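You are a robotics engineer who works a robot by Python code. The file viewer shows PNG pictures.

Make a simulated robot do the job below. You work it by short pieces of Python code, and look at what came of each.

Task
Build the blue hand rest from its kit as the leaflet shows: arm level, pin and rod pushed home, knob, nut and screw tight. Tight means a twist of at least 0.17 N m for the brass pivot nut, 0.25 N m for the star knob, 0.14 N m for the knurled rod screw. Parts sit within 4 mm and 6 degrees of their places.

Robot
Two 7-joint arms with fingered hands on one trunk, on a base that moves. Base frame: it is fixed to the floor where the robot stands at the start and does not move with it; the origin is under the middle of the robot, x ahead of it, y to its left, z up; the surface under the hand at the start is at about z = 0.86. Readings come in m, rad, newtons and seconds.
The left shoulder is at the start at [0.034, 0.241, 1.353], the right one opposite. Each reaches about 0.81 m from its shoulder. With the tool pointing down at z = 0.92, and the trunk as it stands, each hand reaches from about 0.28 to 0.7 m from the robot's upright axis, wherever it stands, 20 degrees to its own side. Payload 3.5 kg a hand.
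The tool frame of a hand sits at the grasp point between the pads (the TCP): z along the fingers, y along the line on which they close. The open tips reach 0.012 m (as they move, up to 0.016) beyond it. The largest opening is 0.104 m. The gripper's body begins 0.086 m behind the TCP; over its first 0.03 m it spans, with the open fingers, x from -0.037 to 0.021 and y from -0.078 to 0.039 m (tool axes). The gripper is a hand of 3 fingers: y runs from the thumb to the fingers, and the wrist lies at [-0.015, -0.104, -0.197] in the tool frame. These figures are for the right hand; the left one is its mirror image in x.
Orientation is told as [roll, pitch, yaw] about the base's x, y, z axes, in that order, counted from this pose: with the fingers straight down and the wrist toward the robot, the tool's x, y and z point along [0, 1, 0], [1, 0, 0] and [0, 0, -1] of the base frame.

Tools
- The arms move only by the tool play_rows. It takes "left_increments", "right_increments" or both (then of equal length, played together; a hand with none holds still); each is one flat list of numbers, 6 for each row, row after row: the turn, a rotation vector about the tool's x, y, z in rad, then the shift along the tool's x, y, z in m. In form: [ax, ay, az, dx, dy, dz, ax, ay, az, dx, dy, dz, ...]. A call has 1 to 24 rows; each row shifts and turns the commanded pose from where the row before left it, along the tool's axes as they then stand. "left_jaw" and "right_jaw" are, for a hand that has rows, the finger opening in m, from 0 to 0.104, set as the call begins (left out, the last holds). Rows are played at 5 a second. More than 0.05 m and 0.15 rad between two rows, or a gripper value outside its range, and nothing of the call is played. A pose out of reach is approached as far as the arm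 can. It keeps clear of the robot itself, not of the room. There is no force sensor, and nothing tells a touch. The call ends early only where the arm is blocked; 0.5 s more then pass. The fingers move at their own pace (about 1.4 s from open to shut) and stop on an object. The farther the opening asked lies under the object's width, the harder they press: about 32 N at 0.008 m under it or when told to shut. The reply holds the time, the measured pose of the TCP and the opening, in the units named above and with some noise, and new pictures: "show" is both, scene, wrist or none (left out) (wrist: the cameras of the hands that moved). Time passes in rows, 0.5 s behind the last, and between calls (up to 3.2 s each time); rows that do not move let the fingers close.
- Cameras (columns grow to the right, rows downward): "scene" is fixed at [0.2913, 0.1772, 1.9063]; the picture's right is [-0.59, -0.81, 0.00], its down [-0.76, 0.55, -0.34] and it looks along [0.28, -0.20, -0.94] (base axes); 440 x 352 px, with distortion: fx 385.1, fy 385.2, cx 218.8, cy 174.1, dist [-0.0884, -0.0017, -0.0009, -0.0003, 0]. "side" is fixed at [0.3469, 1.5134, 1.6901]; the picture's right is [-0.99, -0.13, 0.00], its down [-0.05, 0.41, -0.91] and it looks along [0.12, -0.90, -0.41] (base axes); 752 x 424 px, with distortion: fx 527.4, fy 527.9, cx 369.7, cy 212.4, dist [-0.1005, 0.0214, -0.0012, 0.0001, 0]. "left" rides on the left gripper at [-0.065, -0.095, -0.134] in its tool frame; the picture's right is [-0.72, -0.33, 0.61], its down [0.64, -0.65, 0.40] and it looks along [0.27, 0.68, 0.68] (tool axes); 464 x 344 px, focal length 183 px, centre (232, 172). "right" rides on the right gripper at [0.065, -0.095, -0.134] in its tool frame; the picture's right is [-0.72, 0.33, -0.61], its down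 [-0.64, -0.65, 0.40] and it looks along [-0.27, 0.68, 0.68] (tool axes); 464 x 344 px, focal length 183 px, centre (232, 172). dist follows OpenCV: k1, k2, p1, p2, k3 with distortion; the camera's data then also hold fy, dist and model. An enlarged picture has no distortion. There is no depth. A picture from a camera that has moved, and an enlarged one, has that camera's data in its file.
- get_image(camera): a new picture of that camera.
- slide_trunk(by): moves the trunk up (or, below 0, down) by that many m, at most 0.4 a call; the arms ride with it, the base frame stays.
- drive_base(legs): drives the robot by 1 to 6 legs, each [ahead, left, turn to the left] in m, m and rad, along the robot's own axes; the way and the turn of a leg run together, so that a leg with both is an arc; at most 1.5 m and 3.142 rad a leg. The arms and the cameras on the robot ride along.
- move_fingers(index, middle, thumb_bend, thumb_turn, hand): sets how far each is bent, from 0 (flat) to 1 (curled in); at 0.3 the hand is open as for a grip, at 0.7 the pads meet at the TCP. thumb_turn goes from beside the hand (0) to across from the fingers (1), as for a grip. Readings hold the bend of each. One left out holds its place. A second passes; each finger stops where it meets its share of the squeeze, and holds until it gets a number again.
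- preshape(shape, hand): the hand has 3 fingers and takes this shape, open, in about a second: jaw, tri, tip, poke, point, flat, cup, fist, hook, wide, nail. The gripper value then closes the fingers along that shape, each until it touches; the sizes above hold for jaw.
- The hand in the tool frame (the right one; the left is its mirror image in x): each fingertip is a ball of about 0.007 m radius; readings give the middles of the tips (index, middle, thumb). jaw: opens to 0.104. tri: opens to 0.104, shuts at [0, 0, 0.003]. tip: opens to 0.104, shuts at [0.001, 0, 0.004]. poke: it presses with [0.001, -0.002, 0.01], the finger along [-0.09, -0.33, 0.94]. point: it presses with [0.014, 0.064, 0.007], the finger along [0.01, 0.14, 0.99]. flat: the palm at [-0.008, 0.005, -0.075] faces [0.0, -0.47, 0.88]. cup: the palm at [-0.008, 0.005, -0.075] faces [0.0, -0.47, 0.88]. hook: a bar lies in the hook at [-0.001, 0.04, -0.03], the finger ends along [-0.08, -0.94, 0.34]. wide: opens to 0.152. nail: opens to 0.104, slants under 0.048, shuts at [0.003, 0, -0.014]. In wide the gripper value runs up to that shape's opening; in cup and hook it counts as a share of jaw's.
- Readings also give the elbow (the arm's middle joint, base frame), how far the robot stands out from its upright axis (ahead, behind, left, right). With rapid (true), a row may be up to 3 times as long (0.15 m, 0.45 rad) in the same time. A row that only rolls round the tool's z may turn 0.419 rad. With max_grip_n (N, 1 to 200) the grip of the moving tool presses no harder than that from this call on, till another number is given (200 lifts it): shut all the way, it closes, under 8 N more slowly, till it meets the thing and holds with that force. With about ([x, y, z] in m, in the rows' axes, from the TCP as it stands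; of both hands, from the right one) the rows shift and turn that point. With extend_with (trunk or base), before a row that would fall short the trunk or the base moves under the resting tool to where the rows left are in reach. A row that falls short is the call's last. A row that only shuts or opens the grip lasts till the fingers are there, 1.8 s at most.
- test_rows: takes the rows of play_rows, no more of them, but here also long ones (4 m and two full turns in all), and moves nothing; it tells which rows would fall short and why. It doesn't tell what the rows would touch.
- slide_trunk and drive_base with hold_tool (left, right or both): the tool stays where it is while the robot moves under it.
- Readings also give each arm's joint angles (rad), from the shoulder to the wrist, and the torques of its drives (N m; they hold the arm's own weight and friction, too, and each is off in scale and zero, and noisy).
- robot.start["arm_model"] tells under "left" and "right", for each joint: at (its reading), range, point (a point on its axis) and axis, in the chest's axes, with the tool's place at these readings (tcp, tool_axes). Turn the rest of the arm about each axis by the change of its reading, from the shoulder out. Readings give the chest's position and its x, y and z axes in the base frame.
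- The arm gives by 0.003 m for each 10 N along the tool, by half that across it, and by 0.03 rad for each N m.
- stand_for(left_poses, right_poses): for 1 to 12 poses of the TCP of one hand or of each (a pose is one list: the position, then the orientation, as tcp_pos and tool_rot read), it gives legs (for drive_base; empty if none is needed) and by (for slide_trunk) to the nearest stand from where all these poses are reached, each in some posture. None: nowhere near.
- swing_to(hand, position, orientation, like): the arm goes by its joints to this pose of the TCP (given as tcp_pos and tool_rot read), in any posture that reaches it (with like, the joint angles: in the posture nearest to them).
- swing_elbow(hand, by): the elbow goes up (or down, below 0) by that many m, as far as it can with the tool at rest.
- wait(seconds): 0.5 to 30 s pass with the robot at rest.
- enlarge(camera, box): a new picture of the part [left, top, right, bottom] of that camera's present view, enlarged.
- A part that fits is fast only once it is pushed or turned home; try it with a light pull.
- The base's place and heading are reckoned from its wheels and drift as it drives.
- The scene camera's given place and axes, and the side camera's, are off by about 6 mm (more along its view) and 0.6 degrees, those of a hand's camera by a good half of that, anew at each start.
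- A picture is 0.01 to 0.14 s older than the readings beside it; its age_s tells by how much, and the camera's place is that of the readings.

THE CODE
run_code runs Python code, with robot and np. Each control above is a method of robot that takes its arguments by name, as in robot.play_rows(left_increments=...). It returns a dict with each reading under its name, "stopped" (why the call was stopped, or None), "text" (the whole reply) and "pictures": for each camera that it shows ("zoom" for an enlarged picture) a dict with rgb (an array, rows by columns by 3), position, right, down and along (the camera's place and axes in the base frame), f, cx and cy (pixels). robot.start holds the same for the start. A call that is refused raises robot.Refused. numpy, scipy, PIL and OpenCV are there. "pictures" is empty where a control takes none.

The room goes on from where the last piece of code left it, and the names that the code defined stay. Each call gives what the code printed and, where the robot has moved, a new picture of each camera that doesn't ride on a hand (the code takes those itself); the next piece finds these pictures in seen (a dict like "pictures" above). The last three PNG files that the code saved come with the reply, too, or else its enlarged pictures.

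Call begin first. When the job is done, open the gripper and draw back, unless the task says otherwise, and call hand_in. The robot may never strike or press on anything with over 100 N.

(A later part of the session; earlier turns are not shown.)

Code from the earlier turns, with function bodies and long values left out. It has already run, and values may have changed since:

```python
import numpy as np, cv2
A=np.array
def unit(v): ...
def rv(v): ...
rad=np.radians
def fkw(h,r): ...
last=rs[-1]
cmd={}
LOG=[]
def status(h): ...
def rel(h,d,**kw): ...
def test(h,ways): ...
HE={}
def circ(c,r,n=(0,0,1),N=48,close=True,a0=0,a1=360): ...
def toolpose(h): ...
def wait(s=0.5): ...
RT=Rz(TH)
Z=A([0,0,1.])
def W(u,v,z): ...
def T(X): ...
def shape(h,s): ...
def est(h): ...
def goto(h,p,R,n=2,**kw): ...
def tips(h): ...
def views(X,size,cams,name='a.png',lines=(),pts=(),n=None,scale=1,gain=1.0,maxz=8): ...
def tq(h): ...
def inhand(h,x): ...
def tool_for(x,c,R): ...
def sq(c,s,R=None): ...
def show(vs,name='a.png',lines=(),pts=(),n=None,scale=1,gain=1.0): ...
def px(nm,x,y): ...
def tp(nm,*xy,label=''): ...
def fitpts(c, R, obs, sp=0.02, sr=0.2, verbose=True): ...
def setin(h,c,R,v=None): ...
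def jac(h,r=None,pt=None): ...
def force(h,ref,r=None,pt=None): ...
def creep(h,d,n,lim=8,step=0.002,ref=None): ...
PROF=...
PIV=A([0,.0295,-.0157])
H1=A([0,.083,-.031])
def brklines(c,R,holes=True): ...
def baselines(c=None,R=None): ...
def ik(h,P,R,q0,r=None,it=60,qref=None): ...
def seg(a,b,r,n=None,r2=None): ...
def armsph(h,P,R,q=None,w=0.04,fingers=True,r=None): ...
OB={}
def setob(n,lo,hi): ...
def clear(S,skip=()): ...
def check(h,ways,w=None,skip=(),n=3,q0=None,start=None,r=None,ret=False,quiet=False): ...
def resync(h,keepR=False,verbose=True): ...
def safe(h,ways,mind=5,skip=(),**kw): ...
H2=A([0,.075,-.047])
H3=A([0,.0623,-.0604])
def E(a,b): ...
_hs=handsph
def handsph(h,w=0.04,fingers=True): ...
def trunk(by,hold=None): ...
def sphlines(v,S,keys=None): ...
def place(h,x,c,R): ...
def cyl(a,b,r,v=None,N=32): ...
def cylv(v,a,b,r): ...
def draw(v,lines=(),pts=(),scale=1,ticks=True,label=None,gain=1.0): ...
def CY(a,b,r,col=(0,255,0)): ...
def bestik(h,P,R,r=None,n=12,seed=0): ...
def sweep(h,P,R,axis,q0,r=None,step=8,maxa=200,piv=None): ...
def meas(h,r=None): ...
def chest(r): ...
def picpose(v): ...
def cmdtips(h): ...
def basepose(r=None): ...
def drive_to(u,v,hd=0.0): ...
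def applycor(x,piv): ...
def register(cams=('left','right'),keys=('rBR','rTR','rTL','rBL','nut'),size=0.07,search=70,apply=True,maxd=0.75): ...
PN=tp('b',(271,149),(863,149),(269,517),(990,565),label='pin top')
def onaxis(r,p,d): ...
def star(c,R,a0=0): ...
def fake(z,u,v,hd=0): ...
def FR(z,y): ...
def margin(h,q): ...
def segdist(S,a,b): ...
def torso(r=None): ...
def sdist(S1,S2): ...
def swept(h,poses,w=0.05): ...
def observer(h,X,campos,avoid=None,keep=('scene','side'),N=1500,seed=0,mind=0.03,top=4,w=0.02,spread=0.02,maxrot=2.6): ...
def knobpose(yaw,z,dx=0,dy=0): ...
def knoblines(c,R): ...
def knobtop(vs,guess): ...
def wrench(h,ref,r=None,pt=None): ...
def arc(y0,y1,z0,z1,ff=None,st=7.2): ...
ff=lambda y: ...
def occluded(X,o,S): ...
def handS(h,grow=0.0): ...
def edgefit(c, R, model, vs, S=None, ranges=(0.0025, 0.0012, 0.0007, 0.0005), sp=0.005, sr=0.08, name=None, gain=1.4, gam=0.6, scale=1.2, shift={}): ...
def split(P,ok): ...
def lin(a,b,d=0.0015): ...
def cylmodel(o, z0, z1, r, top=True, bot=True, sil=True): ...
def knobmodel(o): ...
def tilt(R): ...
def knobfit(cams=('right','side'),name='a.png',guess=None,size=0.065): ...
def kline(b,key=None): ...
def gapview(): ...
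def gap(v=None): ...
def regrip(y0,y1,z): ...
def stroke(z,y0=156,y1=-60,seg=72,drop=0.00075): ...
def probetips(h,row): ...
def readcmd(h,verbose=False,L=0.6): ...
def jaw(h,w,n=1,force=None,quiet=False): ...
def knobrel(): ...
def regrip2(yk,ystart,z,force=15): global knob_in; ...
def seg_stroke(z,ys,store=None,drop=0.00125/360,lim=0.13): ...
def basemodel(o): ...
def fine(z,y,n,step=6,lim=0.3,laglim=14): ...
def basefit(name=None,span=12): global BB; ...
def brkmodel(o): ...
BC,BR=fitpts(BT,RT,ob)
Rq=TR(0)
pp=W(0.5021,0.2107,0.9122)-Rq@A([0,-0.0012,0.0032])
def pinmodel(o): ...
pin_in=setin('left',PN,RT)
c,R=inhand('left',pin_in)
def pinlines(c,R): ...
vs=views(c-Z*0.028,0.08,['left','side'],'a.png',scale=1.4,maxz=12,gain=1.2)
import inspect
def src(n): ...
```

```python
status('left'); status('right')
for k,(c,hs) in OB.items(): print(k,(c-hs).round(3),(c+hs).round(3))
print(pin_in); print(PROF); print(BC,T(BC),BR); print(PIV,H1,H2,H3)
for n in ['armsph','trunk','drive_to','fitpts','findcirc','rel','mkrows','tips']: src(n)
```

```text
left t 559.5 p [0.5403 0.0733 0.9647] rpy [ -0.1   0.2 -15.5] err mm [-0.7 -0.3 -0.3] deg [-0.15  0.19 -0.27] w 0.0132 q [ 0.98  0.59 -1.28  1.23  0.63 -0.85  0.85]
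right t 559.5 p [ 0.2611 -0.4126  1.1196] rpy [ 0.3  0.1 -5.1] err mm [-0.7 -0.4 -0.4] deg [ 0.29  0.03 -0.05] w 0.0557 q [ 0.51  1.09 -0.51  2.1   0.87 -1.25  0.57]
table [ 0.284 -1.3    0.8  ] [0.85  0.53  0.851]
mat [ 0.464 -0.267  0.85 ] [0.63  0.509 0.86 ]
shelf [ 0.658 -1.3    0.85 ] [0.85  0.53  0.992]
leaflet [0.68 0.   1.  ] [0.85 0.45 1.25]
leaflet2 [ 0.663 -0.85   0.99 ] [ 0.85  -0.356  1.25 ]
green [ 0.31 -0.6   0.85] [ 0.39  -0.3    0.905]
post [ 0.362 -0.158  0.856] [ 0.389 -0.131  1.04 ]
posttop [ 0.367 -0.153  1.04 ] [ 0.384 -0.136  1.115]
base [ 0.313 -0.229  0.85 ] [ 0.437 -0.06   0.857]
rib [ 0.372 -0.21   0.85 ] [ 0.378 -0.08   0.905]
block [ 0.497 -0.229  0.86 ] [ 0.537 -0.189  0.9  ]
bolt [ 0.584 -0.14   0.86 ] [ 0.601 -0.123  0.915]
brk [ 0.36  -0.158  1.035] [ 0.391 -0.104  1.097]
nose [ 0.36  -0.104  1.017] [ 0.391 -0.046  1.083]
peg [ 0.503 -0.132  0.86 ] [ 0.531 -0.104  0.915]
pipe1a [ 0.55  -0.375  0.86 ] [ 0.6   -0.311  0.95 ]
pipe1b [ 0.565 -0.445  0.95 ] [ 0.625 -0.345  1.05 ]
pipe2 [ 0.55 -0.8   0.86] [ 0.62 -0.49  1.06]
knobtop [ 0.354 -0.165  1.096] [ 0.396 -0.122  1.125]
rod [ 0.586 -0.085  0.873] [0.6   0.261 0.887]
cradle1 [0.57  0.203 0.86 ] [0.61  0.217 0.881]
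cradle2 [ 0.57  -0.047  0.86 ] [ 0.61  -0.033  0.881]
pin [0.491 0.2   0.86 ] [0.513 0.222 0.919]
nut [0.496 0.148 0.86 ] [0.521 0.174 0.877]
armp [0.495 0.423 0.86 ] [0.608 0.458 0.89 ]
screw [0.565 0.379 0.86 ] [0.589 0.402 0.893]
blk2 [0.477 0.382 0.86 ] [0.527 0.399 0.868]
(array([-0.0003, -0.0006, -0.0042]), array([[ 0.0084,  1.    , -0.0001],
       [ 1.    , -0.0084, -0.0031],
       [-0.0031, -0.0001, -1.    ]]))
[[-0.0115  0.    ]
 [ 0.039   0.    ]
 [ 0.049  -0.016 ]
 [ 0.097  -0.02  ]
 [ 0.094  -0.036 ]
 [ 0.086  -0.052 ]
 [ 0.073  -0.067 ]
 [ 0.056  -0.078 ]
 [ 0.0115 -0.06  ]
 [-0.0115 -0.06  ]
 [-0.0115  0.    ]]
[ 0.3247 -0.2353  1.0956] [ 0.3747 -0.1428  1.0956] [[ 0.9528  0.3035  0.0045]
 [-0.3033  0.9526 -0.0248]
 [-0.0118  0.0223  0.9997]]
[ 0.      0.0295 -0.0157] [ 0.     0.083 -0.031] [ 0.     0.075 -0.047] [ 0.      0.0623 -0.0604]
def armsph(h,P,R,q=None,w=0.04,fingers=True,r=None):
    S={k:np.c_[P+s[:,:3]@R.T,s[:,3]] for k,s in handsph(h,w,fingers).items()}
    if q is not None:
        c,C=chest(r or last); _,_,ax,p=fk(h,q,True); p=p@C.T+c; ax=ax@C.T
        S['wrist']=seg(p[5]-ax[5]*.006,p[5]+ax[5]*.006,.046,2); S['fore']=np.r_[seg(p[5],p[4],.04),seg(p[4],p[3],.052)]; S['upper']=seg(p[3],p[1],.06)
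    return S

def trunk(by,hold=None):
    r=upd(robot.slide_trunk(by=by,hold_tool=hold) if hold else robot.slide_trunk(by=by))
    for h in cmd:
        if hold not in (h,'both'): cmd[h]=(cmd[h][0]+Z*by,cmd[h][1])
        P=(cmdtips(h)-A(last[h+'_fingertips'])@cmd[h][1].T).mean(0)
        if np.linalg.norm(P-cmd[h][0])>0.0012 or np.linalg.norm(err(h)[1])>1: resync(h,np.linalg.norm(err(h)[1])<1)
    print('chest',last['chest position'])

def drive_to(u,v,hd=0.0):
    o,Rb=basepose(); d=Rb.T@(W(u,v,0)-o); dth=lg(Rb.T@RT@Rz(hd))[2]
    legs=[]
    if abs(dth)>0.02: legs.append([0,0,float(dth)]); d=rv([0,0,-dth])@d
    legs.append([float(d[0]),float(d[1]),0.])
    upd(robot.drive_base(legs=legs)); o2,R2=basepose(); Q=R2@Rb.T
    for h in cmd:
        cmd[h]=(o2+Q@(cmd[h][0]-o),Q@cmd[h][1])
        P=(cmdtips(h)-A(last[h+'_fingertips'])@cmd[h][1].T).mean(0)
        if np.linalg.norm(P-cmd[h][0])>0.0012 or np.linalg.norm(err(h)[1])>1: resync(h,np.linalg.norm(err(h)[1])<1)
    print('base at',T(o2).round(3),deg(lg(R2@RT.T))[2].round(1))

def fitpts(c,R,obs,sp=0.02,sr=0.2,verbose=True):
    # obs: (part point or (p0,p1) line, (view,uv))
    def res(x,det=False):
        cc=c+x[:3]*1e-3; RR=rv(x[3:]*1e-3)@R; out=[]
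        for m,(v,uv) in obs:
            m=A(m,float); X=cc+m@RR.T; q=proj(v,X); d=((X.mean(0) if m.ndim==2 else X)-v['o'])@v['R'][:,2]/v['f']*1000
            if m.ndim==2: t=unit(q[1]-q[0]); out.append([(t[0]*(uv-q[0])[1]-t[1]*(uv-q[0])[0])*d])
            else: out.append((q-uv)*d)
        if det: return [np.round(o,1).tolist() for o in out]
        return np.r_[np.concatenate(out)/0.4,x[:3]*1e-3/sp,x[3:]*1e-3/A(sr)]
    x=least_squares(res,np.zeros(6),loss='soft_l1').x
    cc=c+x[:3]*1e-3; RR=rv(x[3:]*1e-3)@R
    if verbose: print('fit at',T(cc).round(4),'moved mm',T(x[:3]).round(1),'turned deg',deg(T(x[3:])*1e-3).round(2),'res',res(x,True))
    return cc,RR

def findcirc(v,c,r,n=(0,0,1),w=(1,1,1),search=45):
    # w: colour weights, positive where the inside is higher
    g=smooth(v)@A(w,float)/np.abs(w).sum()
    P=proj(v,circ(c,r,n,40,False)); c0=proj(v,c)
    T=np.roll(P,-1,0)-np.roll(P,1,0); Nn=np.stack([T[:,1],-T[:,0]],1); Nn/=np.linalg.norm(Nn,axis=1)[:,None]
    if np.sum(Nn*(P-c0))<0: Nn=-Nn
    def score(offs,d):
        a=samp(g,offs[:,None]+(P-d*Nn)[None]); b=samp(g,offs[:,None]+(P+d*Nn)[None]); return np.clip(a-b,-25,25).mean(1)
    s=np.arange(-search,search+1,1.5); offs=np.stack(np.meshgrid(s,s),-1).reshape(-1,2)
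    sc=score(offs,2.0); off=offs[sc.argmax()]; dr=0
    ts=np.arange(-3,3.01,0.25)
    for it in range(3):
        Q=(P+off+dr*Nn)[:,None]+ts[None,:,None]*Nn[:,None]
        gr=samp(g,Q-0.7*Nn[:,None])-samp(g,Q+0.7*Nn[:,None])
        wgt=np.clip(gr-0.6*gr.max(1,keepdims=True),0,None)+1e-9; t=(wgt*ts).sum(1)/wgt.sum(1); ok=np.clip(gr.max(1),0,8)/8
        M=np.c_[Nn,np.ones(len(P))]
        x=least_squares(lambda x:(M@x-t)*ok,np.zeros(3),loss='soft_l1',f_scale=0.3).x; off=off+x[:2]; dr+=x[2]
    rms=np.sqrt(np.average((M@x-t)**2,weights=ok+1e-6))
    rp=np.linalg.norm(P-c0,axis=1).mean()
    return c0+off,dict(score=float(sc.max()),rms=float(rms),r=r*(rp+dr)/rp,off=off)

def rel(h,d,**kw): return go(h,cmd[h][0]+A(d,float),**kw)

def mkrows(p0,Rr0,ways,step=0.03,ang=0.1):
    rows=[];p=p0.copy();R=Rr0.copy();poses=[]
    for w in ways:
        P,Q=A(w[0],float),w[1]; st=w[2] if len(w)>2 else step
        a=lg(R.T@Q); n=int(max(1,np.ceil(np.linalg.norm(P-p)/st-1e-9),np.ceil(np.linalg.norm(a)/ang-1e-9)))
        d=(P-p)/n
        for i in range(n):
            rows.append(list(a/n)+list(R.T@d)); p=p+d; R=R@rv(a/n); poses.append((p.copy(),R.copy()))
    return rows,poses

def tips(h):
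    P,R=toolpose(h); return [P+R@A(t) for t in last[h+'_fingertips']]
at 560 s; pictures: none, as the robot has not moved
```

```python
OB.pop('pin',None); setob('pinholder',(0.488,0.197,0.86),(0.516,0.225,0.892))
H1w=BC+BR@(H1+[-0.0143,0,0]); print('H1 front',T(H1w).round(4),'axis',T(BR[:,0]).round(3))
ax=BR[:,0]
for zc in (1.39,1.5):
    r=fake(zc,-0.086,-0.023)
    for roll in (-90,-60,-45,-30,0,30,60,90):
        # roll 0: y=-v ; +90: y=+z ; -90: y=-z
        y=A([0,-np.cos(rad(roll)),np.sin(rad(roll))])
        R=FR(T(ax),y); out=[]
        for d in (0.07,0.012):
            P=H1w-ax*d; qs=bestik('left',P,R,r,6)
            if qs:
                q=max(qs,key=lambda q:margin('left',q)); S=armsph('left',P,R,q,0.015,r=r)
                out.append((round(margin('left',q),2),q.round(2),clear(S)[0],'cam',T(P+R@HE['left'][0]).round(3)))
        print(zc,roll,out[-1] if out else None, out[0][0] if out else None)
```

```text
H1 front [ 0.3638 -0.0585  1.0666] axis [ 0.999 -0.045 -0.012]
1.39 -90 (np.float64(0.4), array([ 0.65,  0.08, -1.42,  1.77, -0.28, -1.61, -1.78]), (-3, 'fingers', 'nose'), 'cam', array([0.222, 0.013, 1.164])) 0.27
1.39 -60 (np.float64(0.6), array([ 0.88,  0.26, -1.66,  1.91, -0.17, -1.31, -1.09]), (-2, 'fingers', 'nose'), 'cam', array([0.223, 0.052, 1.119])) 0.47
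1.39 -45 (np.float64(0.58), array([ 1.11,  0.28, -1.94,  1.93, -0.25, -1.21, -0.55]), (-2, 'fingers', 'nose'), 'cam', array([0.223, 0.061, 1.091])) 0.44
1.39 -30 (np.float64(0.59), array([ 1.04,  0.35, -1.92,  1.92, -0.49, -1.08, -0.28]), (-2, 'fingers', 'nose'), 'cam', array([0.223, 0.063, 1.06 ])) 0.46
1.39 0 (np.float64(0.72), array([ 0.85,  0.42, -1.82,  1.8 , -1.06, -0.95,  0.38]), (-2, 'fingers', 'nose'), 'cam', array([0.222, 0.044, 1.004])) 0.58
1.39 30 (np.float64(0.76), array([ 0.69,  0.36, -1.74,  1.57, -1.53, -1.08,  1.09]), (-2, 'fingers', 'nose'), 'cam', array([ 0.219, -0.001,  0.964])) 0.75
1.39 60 (np.float64(0.6), array([ 0.57,  0.2 , -1.65,  1.29, -1.74, -1.36,  1.65]), (-2, 'fingers', 'nose'), 'cam', array([ 0.216, -0.06 ,  0.953])) 0.54
1.39 90 (np.float64(0.39), array([ 0.47, -0.01, -1.55,  1.01, -1.76, -1.62,  2.15]), (-3, 'fingers', 'nose'), 'cam', array([ 0.214, -0.116,  0.972])) 0.36
1.5 -90 (np.float64(0.44), array([ 0.57,  0.04, -1.53,  1.39, -0.36, -1.31, -1.56]), (-3, 'fingers', 'nose'), 'cam', array([0.222, 0.013, 1.164])) 0.48
1.5 -60 (np.float64(0.6), array([ 0.72,  0.2 , -1.74,  1.52, -0.38, -1.05, -0.91]), (-2, 'fingers', 'nose'), 'cam', array([0.223, 0.052, 1.119])) 0.64
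1.5 -45 (np.float64(0.67), array([ 0.63,  0.27, -1.64,  1.53, -0.59, -0.85, -0.67]), (-2, 'fingers', 'nose'), 'cam', array([0.223, 0.061, 1.091])) 0.71
1.5 -30 (np.float64(0.71), array([ 0.51,  0.3 , -1.51,  1.49, -0.89, -0.67, -0.33]), (-2, 'fingers', 'nose'), 'cam', array([0.223, 0.063, 1.06 ])) 0.75
1.5 0 (np.float64(0.66), array([ 0.33,  0.26, -1.3 ,  1.29, -1.87, -0.57,  0.82]), (-2, 'fingers', 'nose'), 'cam', array([0.222, 0.044, 1.004])) 0.72
1.5 30 (np.float64(0.51), array([ 0.56,  0.11, -1.83,  0.91, -1.71, -1.23,  1.51]), (-2, 'fingers', 'nose'), 'cam', array([ 0.219, -0.001,  0.964])) 0.58
1.5 60 (np.float64(0.31), array([ 0.37, -0.09, -1.79,  0.56, -1.78, -1.63,  2.02]), (55, 'fingers', 'nose'), 'cam', array([ 0.158, -0.057,  0.954])) 0.31
1.5 90 None None
at 560 s; pictures: none, as the robot has not moved
```

```python
roll=-30; Rp=FR(T(ax),[0,-np.cos(rad(roll)),np.sin(rad(roll))])
P0,R0=cmd['left']
ways=[(W(0.49,0.2,1.08),R0),(W(0.33,0.10,1.09),Rp),(H1w-ax*0.095+RT@A([0,0.03,0]),Rp),(H1w-ax*0.083,Rp)]
print(test('left',ways)); check('left',ways)
safe('left',ways,step=0.025,ang=0.1)
vs=views(H1w-ax*0.035,0.13,['left','scene','side'],scale=1.2,lines=brklines(BC,BR)+pinlines(*inhand('left',pin_in)))
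```

```text
every row is in reach
left fingertips at the last pose, as now bent (base frame): [[0.259, -0.136, 1.051], [0.257, -0.144, 1.067], [0.265, -0.116, 1.074]]
clear [(69, ('fingers', 'nose'), '37/37'), (76, ('fingers', 'brk'), '37/37'), (82, ('fingers', 'pinholder'), '1/37')] ik err 0.0 q [ 0.96  0.35 -1.99  2.09 -0.57 -1.29 -0.33]
clear [(69, ('fingers', 'nose'), '37/37'), (76, ('fingers', 'brk'), '37/37'), (82, ('fingers', 'pinholder'), '1/37')] ik err 0.0 q [ 0.96  0.35 -1.99  2.09 -0.57 -1.29 -0.33]
!! off clock: 564.8
left_tcp_pos: [0.3861, 0.0243, 1.0872]
left_tool_rot: [1.279, 0.178, -1.587]
left_width: 0.0161
left_shape: tri
left_bend: [0.63, 0.65, 0.64, 1.0]
left_fingertips: [[-0.0078, 0.0161, 0.0042], [0.0084, 0.0136, 0.0039], [-0.0011, -0.0137, 0.0014]]
left_joint angles: [1.089, 0.852, -1.864, 2.213, -0.471, -1.08, 0.194]
left_joint torques: [9.43, 1.44, 4.65, 3.98, -0.83, -0.09, -0.01]
left
left t 564.8 p [0.3856 0.0239 1.0872] rpy [ 73.3  10.2 -91.1] err mm [-2.4 -0.1 -0.4] deg [14.91  0.41 -4.42] w 0.0161 q [ 1.09  0.85 -1.86  2.21 -0.47 -1.08  0.19]
Traceback (most recent call last):
  File "code106", line 5, in <module>
    safe('left',ways,step=0.025,ang=0.1)
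    ~~~~^^^^^^^^^^^^^^^^^^^^^^^^^^^^^^^^
  File "code42", line 7, in safe
    return path(h,ways,**kw)
  File "code7", line 59, in path
    print('!! off',r['text'][:400]); status(h); raise RuntimeError('move ended off its aim')
                                                ^^^^^^^^^^^^^^^^^^^^^^^^^^^^^^^^^^^^^^^^^^^^
RuntimeError: move ended off its aim
at 565 s; pictures: scene, side
```

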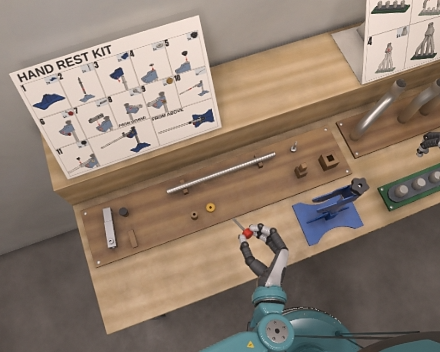

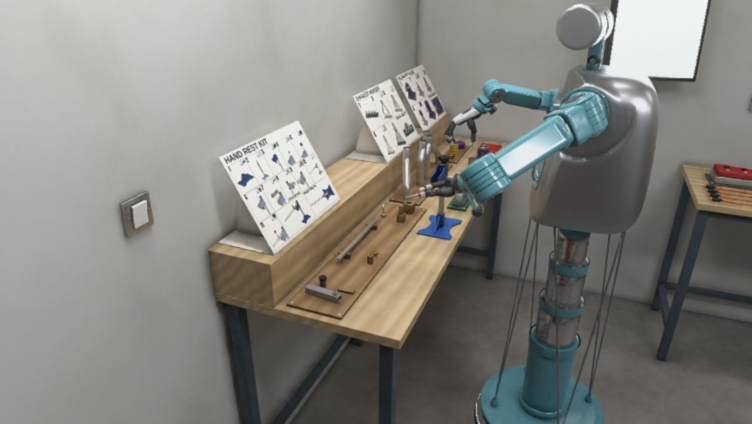

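```python
print(last['text'])
P,R=est('left'); print(T(P), T(cmd['left'][0]))
vs=views(P+R[:,2]*0.02,0.09,['left','scene','side'],scale=1.2)
```

```text
clock: 564.8
left_tcp_pos: [0.3861, 0.0243, 1.0872]
left_tool_rot: [1.279, 0.178, -1.587]
left_width: 0.0161
left_shape: tri
left_bend: [0.63, 0.65, 0.64, 1.0]
left_fingertips: [[-0.0078, 0.0161, 0.0042], [0.0084, 0.0136, 0.0039], [-0.0011, -0.0137, 0.0014]]
left_joint angles: [1.089, 0.852, -1.864, 2.213, -0.471, -1.08, 0.194]
left_joint torques: [9.43, 1.44, 4.65, 3.98, -0.83, -0.09, -0.01]
left_elbow: [0.2358, 0.3775, 1.2714]
right_tcp_pos: [0.2626, -0.4125, 1.1196]
right_tool_rot: [0.005, 0.001, -0.087]
right_width: 0.0557
right_shape: tri
right_bend: [0.48, 0.49, 0.5, 1.0]
right_fingertips: [[0.0092, 0.035, 0.0041], [-0.0093, 0.0354, 0.0039], [0.0006, -0.0366, 0.0035]]
right_joint angles: [0.508, 1.089, -0.51, 2.105, 0.874, -1.248, 0.571]
right_joint torques: [8.6, 7.07, 5.33, 2.17, -0.29, 0.59, 0.06]
right_elbow: [-0.1027, -0.521, 1.2672]
left joints allow a turn about the tool's z of: [3.142, -3.491]
trunk travel left (down, up): [-0.482, 0.272]
robot x, y, heading: [-0.0885, -0.0015, -0.258]
stands out: [0.515, 0.24, 0.517, 0.578]
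chest position: [-0.0784, -0.0036, 1.3883]
chest axes: [[0.966, -0.257, -0.0277], [0.2571, 0.9664, 0.0], [0.0268, -0.0071, 0.9996]]
[0.3667 0.1236 1.0868] [0.3684 0.124  1.0876]
at 565 s; pictures: a.png
```

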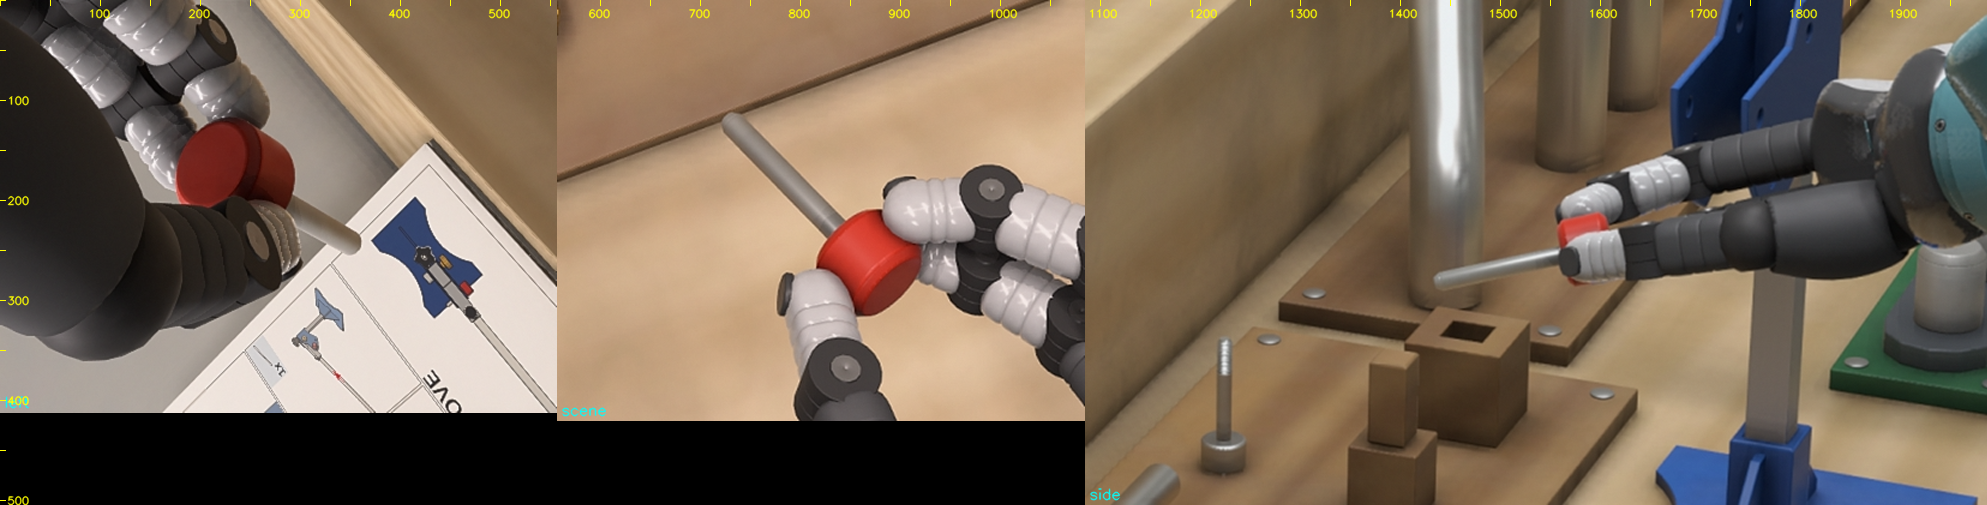

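```python
for nm,(P,R) in (('cmd',cmd['left']),('meas',meas('left')),('fk',fkw('left',last))): print(nm,T(P).round(4),(RT.T@R).T.round(3).tolist())
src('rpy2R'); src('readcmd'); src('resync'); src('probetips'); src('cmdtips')
tip=tp('a',(358,244),(730,120),(1437,281),label='tip'); top=tp('a',(215,162),(886,284),label='top')
P,R=est('left'); print(R.T@(tip-P),R.T@(top-P),np.linalg.norm(tip-top))
print(LOG[-3:] if len(str(LOG[-1]))<300 else type(LOG[-1]))
```

```text
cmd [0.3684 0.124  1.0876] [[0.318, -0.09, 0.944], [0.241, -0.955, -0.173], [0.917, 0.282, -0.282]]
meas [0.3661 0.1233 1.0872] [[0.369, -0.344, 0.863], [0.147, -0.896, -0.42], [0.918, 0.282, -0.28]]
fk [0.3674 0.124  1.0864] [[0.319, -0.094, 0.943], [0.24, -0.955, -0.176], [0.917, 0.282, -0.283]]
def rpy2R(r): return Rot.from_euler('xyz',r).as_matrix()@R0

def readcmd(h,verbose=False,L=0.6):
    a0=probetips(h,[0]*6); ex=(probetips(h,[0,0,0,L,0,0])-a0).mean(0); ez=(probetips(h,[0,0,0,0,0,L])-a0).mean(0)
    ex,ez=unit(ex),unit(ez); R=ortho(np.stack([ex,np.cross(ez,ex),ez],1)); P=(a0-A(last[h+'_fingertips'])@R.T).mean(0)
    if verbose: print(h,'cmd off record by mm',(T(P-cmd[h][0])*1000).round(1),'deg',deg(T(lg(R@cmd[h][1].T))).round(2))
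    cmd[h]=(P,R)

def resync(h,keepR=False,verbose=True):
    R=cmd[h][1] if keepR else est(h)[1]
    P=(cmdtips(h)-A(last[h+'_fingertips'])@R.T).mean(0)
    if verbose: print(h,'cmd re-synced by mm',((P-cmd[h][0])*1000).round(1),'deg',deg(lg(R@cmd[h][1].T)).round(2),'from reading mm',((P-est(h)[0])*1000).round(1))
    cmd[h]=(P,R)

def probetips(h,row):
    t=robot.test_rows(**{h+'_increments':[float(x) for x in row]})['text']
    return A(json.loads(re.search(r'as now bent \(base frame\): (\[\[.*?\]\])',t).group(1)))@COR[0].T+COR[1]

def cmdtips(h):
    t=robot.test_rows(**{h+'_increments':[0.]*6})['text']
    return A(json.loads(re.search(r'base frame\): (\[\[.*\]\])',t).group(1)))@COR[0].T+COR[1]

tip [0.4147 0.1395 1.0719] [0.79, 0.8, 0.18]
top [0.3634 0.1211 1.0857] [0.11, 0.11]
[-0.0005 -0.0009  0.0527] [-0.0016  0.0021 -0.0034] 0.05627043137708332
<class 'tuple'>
at 565 s; pictures: none, as the robot has not moved
```

```python
R0=A([[0,1,0],[1,0,0],[0,0,-1.]])
status('left')
import types
used=set()
def names(co):
    s=set()
    import dis
    for i in dis.get_instructions(co):
        if i.opname=='LOAD_GLOBAL': s.add(i.argval)
    for c in co.co_consts:
        if isinstance(c,types.CodeType): s|=names(c)
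    return s
G=globals()
for k,f in list(G.items()):
    if isinstance(f,types.FunctionType) and f.__globals__ is G: used|=names(f.__code__)
print(sorted(k for k in used if k in G))
GUARD={k:G[k] for k in used if k in G and k not in('last','G','BC','BR')}
def guard():
    for k,v in GUARD.items():
        if G[k] is not v: print('OVERWRITTEN',k)
ways=[(W(0.33,0.10,1.09),Rp),(H1w-ax*0.095+RT@A([0,0.03,0]),Rp),(H1w-ax*0.083,Rp)]
safe('left',ways,step=0.02,ang=0.08)
print(last['left_fingertips'])
vs=views(H1w-ax*0.035,0.11,['left','scene','side'],scale=1.2)
```

```text
left t 564.8 p [0.3856 0.0239 1.0872] rpy [ 73.3  10.2 -91.1] err mm [-2.4 -0.1 -0.4] deg [ 0.25  0.06 -0.13] w 0.0161 q [ 1.09  0.85 -1.86  2.21 -0.47 -1.08  0.19]
['A', 'AM', 'BASE', 'BASEP', 'BB', 'COR', 'CY', 'Counter', 'DR', 'FF', 'FIX', 'FIX0', 'FS', 'G', 'H1', 'H2', 'H3', 'HE', 'HEN', 'Image', 'KIN0', 'LAY', 'LC', 'LM', 'LOG', 'OB', 'OBS', 'PIV', 'PROF', 'R0', 'R2rpy', 'RT', 'Rot', 'Rz', 'SHAPE', 'SIZE', 'SK', 'ST', 'T', 'TR', 'TW', 'W', 'WB', 'Z', '_draw', '_hs', '_jaw', 'applycor', 'arc', 'armsph', 'basefit', 'basemodel', 'basepix', 'basepose', 'blend', 'box', 'camR', 'campose', 'check', 'chest', 'circ', 'clear', 'cmd', 'cmdtips', 'cv2', 'cyl', 'cylmodel', 'cylv', 'deg', 'draw', 'edgefit', 'err', 'est', 'ff', 'findcirc', 'fk', 'fkw', 'force', 'frame', 'gap', 'gapview', 'gaussian_filter', 'go', 'good', 'handS', 'handsph', 'ik', 'inhand', 'inspect', 'jac', 'jaw', 'json', 'kline', 'knob_in', 'knobfit', 'knobmodel', 'knobpose', 'knobrel', 'last', 'least_squares', 'lg', 'lin', 'look', 'map_coordinates', 'margin', 'meas', 'mkrows', 'mkview', 'names', 'np', 'occluded', 'ortho', 'path', 'picpose', 'place', 'probetips', 'proj', 'px', 'rad', 'rawproj', 'ray', 're', 'readcmd', 'rel', 'resync', 'robot', 'rpy2R',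 'rv', 'samp', 'sdist', 'seg', 'segdist', 'setin', 'settle', 'show', 'smooth', 'split', 'sq', 'star', 'status', 'sv', 'test', 'tilt', 'toolpose', 'torso', 'tq', 'tri', 'tri_rays', 'types', 'unit', 'upd', 'wrench']
clear [(69, ('fingers', 'nose'), '15/15'), (75, ('fingers', 'brk'), '15/15'), (83, ('fingers', 'knobtop'), '15/15')] ik err 0.0 q [ 0.95  0.35 -1.99  2.09 -0.57 -1.29 -0.34]
left t 568.8 p [ 0.2571 -0.1256  1.0656] rpy [  89.2   29.8 -108.1] err mm [ 0.   0.3 -2. ] deg [-0.18  0.12 -0.06] w 0.0142 q [ 0.95  0.35 -1.98  2.09 -0.57 -1.28 -0.34]
[[-0.0078, 0.0161, 0.0042], [0.0084, 0.0136, 0.0039], [-0.0003, -0.0136, 0.0032]]
at 569 s; pictures: scene, side, a.png
```

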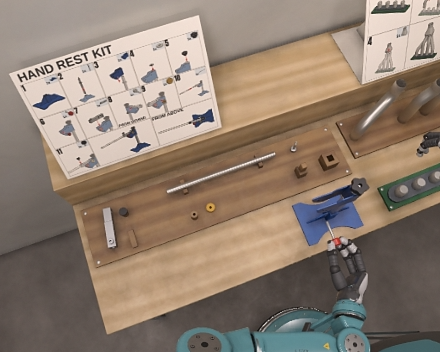

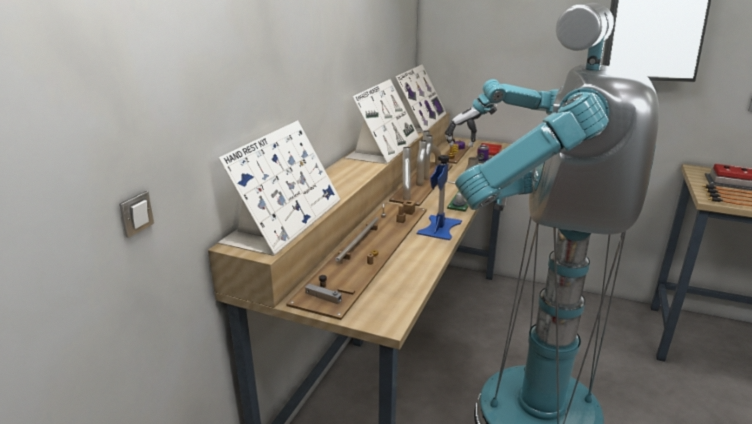

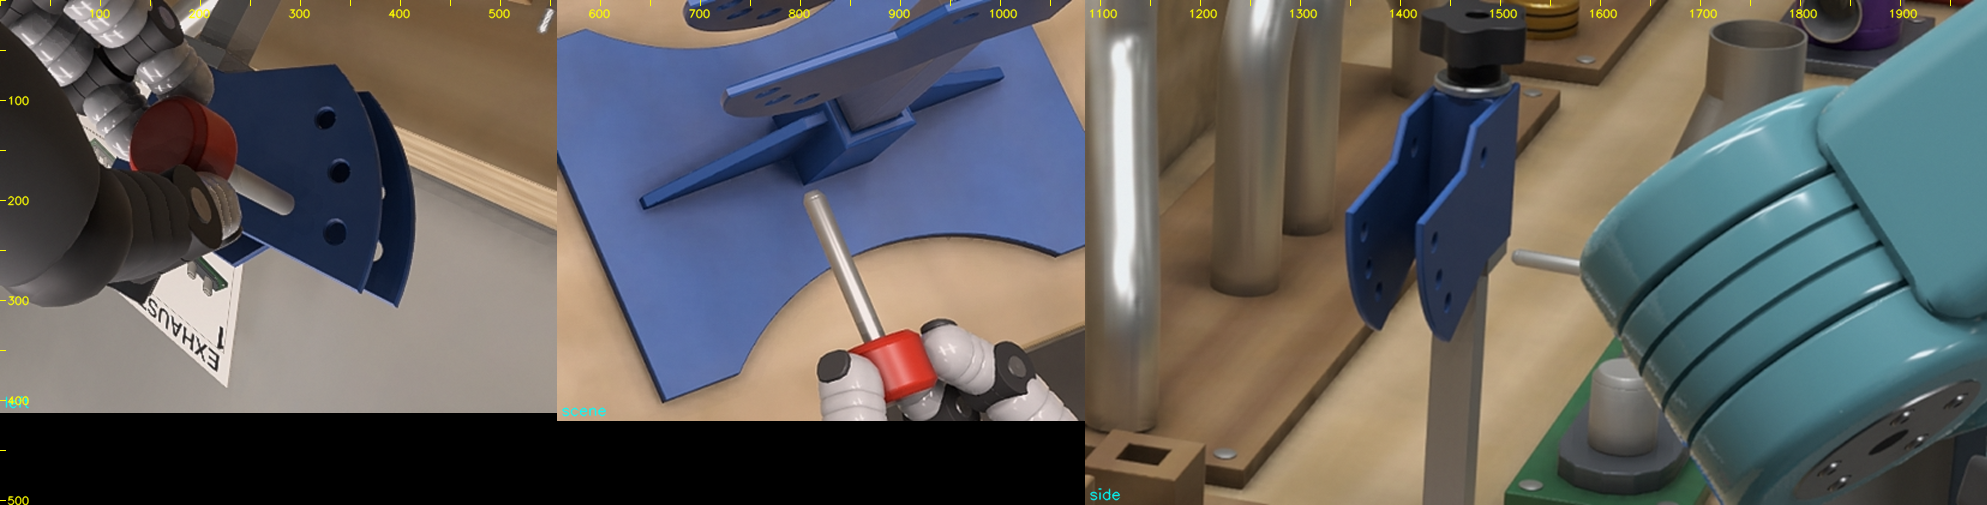

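```python
PL=0.0565
def pinfull(o): return pinmodel(o)+cylmodel(o,-PL+0.0012,-0.019,0.003,top=False,bot=False)+cylmodel(o,-PL+0.0002,-0.019,0.0022,top=False,sil=False)
def pinl(c,R): return [circ(c,0.0085,R[:,2]),CY(c-R[:,2]*0.0025,c-R[:,2]*0.0137,0.011),CY(c-R[:,2]*0.0155,c-R[:,2]*(PL-.001),0.003)]
def axR(z,R):
    z=unit(z); x=unit(R[:,0]-z*(R[:,0]@z)); return np.stack([x,np.cross(z,x),z],1)
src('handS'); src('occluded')
tip=tp('a',(290,207),(812,195),(1513,257),label='tip'); top=tp('a',(165,135),(902,388),label='top')
Pc,PR=top,axR(top-tip,inhand('left',pin_in)[1])
vs=views(H1w-ax*0.04,0.08,['left','scene','side'],scale=1.2)
Pc,PR=edgefit(Pc,PR,pinfull,vs,handS('left'),name='b.png')
P,R=toolpose('left'); print('top in tool',(R.T@(Pc-P)*1000).round(1),'tip',(R.T@(Pc-PR[:,2]*PL-P)*1000).round(1),'dir bench',T(-PR[:,2]).round(3))
```

```text
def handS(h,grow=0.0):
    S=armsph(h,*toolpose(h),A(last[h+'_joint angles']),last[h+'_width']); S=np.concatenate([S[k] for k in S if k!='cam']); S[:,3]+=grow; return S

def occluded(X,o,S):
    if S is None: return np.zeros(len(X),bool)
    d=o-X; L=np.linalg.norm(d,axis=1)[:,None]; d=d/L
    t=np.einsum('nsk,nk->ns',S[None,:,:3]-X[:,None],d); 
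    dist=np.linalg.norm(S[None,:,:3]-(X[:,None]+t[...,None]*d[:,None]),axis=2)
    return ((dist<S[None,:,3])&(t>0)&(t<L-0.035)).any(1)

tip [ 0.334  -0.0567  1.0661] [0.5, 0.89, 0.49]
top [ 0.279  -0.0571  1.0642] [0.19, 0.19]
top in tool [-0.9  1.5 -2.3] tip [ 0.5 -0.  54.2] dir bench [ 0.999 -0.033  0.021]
at 569 s; pictures: a.png, b.png
```

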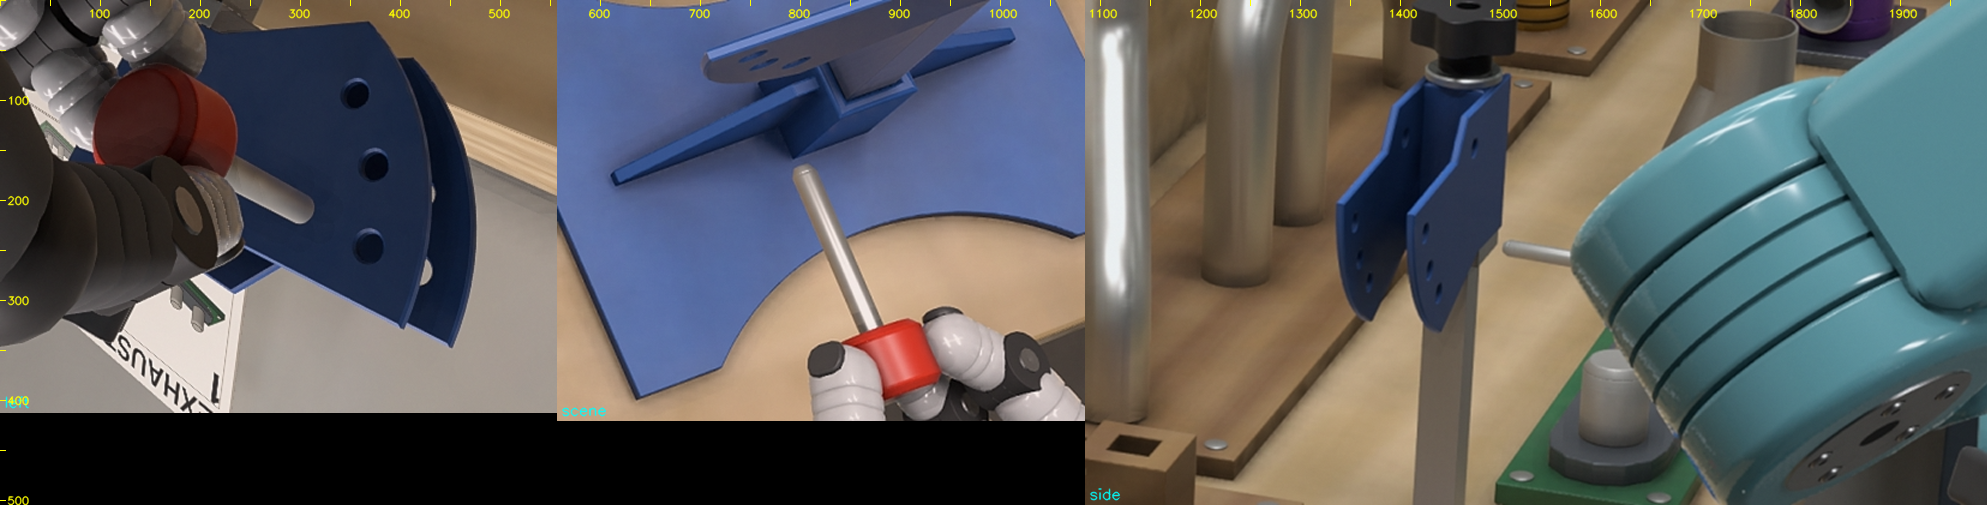

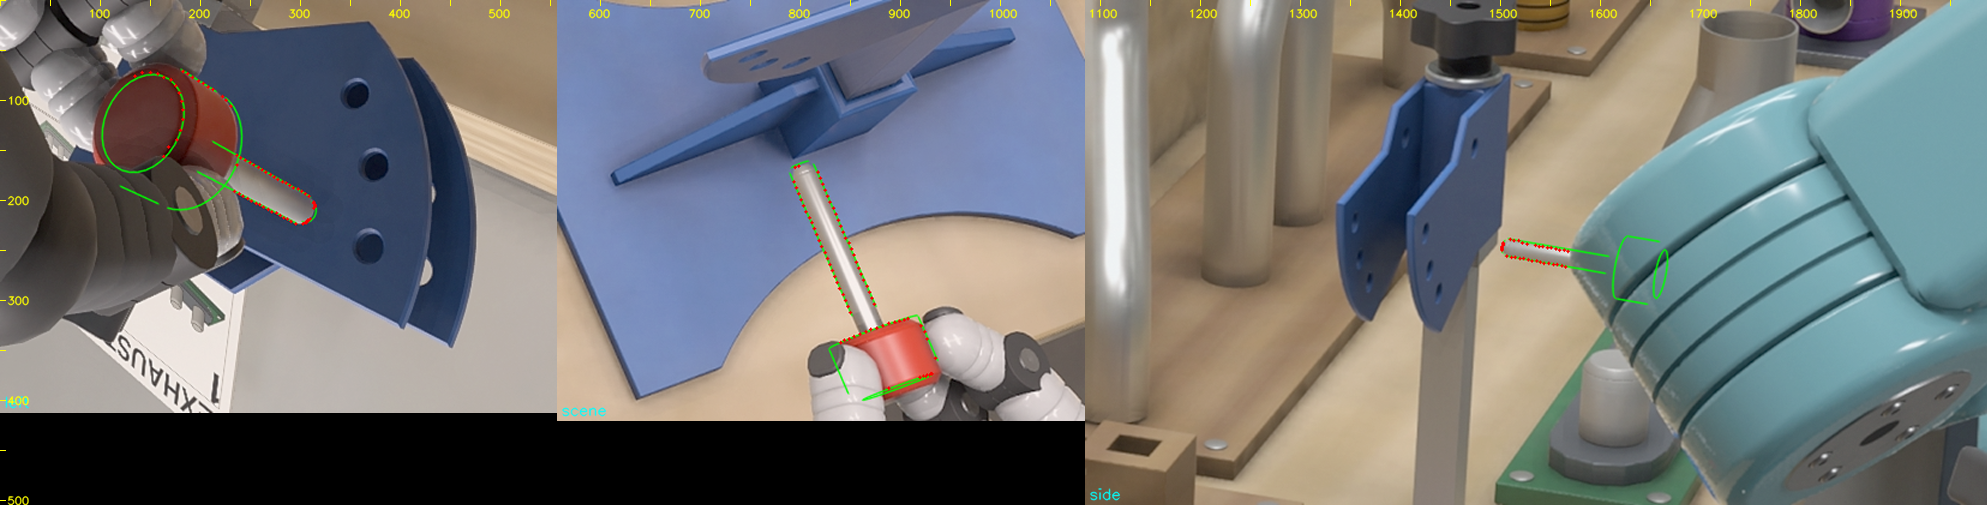

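```python
pin_in=setin('left',Pc,PR)
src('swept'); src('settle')
Sl=np.concatenate([np.concatenate(list(armsph('left',cmd['left'][0]+ax*d,cmd['left'][1],ik('left',cmd['left'][0]+ax*d,cmd['left'][1],A(last['left_joint angles']))[0],0.05).values())) for d in (0,0.035,0.07)])
o1=observer('right',H1w,W(0.295,-0.10,1.17),avoid=Sl,N=2500,mind=0.02,w=0.056,spread=0.02)
```

```text
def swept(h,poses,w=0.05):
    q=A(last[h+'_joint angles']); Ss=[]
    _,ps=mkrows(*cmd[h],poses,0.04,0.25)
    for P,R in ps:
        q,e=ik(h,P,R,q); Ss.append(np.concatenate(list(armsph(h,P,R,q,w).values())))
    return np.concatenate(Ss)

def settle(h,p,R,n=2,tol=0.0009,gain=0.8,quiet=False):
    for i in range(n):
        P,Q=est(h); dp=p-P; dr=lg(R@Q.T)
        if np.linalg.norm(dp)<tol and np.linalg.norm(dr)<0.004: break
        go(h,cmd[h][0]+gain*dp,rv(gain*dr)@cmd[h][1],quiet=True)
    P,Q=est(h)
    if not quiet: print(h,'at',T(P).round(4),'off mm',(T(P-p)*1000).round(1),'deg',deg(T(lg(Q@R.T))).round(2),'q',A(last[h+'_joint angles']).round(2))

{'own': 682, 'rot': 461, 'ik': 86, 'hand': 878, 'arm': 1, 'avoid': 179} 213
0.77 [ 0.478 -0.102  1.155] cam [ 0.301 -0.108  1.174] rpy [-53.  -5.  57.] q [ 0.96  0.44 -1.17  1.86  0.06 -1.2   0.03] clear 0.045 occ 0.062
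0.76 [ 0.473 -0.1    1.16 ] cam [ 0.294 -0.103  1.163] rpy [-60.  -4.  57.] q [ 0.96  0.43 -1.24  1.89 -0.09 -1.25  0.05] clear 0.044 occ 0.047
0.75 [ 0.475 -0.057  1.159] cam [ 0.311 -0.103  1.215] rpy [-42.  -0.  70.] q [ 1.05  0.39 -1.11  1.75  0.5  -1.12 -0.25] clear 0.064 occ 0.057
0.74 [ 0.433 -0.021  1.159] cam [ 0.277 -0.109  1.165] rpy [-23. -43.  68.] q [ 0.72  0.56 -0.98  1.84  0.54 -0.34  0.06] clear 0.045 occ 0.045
at 569 s; pictures: none, as the robot has not moved
```

```python
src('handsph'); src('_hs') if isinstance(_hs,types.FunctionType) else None
Pf=H1w-ax*0.0135   # left TCP when pin is home
for rollL in (-30,-45,-60):
    Rl=FR(T(ax),[0,-np.cos(rad(rollL)),np.sin(rad(rollL))]); ql=ik('left',Pf,Rl,A(last['left_joint angles']))[0]
    for wl in (0.015,0.035):
        SL=armsph('left',Pf,Rl,ql,wl); SLa=np.concatenate(list(SL.values()))
        for vpart,tilt_ in ((0.025,0),(0.015,0),(0.02,-20)):
            Pr=BC+BR@A([0,vpart,-0.016]); Rr=rv(BR[:,0]*rad(-tilt_))@BR@R0
            qr=ik('right',Pr,Rr,A(last['right_joint angles']))[0]
            out=[]
            for w in (0.03,0.045):
                SR=armsph('right',Pr,Rr,qr,w); out.append(round(sdist(np.concatenate(list(SR.values())),SLa)*1000))
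            print(rollL,wl,vpart,tilt_,out,margin('right',qr).round(2),T(Pr+Rr@HE['right'][0]).round(3),[c for c in clear(SR)[:3]])
```

```text
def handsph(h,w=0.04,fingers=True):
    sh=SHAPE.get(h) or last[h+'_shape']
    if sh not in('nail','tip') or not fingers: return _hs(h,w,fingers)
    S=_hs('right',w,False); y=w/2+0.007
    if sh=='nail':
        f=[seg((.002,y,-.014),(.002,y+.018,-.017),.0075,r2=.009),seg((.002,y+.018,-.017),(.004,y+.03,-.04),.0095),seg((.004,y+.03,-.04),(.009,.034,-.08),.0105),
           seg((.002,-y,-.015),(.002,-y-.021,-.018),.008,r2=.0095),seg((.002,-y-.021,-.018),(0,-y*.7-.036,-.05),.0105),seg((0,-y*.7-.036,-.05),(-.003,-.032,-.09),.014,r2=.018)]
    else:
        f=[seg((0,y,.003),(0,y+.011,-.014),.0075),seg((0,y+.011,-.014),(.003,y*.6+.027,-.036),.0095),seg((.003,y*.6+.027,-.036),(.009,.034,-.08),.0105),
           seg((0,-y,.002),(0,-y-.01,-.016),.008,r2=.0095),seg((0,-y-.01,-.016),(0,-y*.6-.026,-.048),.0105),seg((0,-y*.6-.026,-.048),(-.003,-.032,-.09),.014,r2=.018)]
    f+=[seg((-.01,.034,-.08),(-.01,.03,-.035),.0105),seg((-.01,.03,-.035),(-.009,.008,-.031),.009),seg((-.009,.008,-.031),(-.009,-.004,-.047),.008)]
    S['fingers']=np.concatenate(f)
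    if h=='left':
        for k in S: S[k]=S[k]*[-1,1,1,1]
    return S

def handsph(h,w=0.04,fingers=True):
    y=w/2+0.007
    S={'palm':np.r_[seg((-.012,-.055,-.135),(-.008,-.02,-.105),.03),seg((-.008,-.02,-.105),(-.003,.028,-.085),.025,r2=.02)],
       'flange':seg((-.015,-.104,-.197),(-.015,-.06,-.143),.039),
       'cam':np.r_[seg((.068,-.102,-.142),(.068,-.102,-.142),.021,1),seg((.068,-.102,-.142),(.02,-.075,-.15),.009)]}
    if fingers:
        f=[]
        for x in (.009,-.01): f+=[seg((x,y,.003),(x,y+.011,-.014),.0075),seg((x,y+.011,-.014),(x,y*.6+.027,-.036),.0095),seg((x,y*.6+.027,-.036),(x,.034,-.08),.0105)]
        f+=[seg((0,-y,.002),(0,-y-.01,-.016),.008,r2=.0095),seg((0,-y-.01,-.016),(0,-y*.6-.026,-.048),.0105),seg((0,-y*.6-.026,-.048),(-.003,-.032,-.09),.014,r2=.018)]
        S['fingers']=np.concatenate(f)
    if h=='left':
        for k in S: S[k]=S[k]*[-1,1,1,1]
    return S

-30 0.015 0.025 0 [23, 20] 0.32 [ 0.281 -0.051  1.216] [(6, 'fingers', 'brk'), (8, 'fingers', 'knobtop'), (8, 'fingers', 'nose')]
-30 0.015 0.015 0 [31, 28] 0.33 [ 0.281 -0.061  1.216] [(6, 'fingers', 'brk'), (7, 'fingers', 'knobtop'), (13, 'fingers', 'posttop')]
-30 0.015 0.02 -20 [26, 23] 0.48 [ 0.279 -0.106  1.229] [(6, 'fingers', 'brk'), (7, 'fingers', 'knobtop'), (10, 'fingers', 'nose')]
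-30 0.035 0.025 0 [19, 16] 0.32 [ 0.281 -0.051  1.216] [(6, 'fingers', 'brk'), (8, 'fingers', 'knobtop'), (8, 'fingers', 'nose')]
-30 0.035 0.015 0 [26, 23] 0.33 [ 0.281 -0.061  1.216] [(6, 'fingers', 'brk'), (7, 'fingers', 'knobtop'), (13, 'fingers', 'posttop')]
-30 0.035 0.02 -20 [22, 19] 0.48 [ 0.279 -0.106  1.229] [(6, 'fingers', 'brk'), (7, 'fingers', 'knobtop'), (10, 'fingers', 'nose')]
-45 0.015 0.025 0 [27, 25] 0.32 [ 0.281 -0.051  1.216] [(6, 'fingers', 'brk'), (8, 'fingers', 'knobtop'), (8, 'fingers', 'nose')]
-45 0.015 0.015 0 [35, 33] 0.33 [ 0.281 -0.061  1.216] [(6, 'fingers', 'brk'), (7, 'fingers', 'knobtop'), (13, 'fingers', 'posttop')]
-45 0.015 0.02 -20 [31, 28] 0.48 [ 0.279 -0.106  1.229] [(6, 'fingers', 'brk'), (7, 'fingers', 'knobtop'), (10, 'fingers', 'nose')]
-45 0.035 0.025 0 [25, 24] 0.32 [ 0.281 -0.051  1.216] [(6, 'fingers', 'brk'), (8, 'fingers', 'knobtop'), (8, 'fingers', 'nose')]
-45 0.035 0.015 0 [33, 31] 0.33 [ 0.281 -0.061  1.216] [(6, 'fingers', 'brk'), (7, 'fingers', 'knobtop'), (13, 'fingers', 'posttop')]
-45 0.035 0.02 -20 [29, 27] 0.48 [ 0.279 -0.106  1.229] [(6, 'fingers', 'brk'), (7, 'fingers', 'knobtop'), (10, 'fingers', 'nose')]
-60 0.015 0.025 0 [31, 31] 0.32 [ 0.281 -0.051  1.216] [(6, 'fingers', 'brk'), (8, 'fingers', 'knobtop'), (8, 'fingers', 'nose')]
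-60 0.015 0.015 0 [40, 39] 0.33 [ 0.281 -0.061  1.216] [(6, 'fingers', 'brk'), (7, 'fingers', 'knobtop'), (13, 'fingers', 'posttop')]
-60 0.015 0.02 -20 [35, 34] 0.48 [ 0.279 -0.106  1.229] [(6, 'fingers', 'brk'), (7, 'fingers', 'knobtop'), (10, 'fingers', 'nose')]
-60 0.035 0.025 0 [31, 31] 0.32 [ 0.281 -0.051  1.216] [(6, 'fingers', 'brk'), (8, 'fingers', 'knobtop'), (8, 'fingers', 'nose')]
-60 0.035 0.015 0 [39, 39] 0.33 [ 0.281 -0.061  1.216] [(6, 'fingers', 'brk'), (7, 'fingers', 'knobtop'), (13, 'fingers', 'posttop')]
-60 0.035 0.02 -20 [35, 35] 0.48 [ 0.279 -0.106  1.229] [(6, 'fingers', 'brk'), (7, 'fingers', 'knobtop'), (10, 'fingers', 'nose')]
at 569 s; pictures: none, as the robot has not moved
```

```python
Pr=BC+BR@A([0,0.033,-0.023]); Rr=rv(BR[:,0]*rad(10))@BR@R0
Pc0,Rc0=cmd['right']
ways=[(Pc0+Z*0.06,Rc0),(Pr+Z*0.10,Rr),(Pr+Z*0.03,Rr)]
print(test('right',ways+[(Pr,Rr)])); check('right',ways+[(Pr,Rr)],n=5)
safe('right',ways,step=0.025,mind=4)
vs=views(H1w+RT@A([0,-0.02,0]),0.11,['right','left','scene'],scale=1.15,lines=brklines(BC,BR)+pinl(*inhand('left',pin_in)))
```

```text
every row is in reach
right fingertips at the last pose, as now bent (base frame): [[0.372, -0.205, 1.071], [0.367, -0.221, 1.067], [0.301, -0.192, 1.071]]
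clear [(7, ('fingers', 'knobtop'), '18/21'), (11, ('fingers', 'brk'), '19/21'), (11, ('fingers', 'nose'), '21/21'), (12, ('palm', 'knobtop'), '21/21'), (23, ('fingers', 'posttop'), '18/21')] ik err 0.0 q [ 0.7   0.48 -0.91  1.98  0.37 -1.5   1.13]
clear [(7, ('fingers', 'knobtop'), '18/19'), (11, ('fingers', 'brk'), '19/19'), (19, ('fingers', 'nose'), '19/19')] ik err 0.0 q [ 0.75  0.47 -0.88  2.02  0.42 -1.58  1.13]
right t 572.2 p [ 0.3353 -0.2044  1.1039] rpy [ 11.4   0.7 -17.7] err mm [ 0.7 -1.1  0.5] deg [ 0.14  0.03 -0.01] w 0.0557 q [ 0.74  0.47 -0.86  2.03  0.42 -1.59  1.11]
at 572 s; pictures: scene, side, a.png
```

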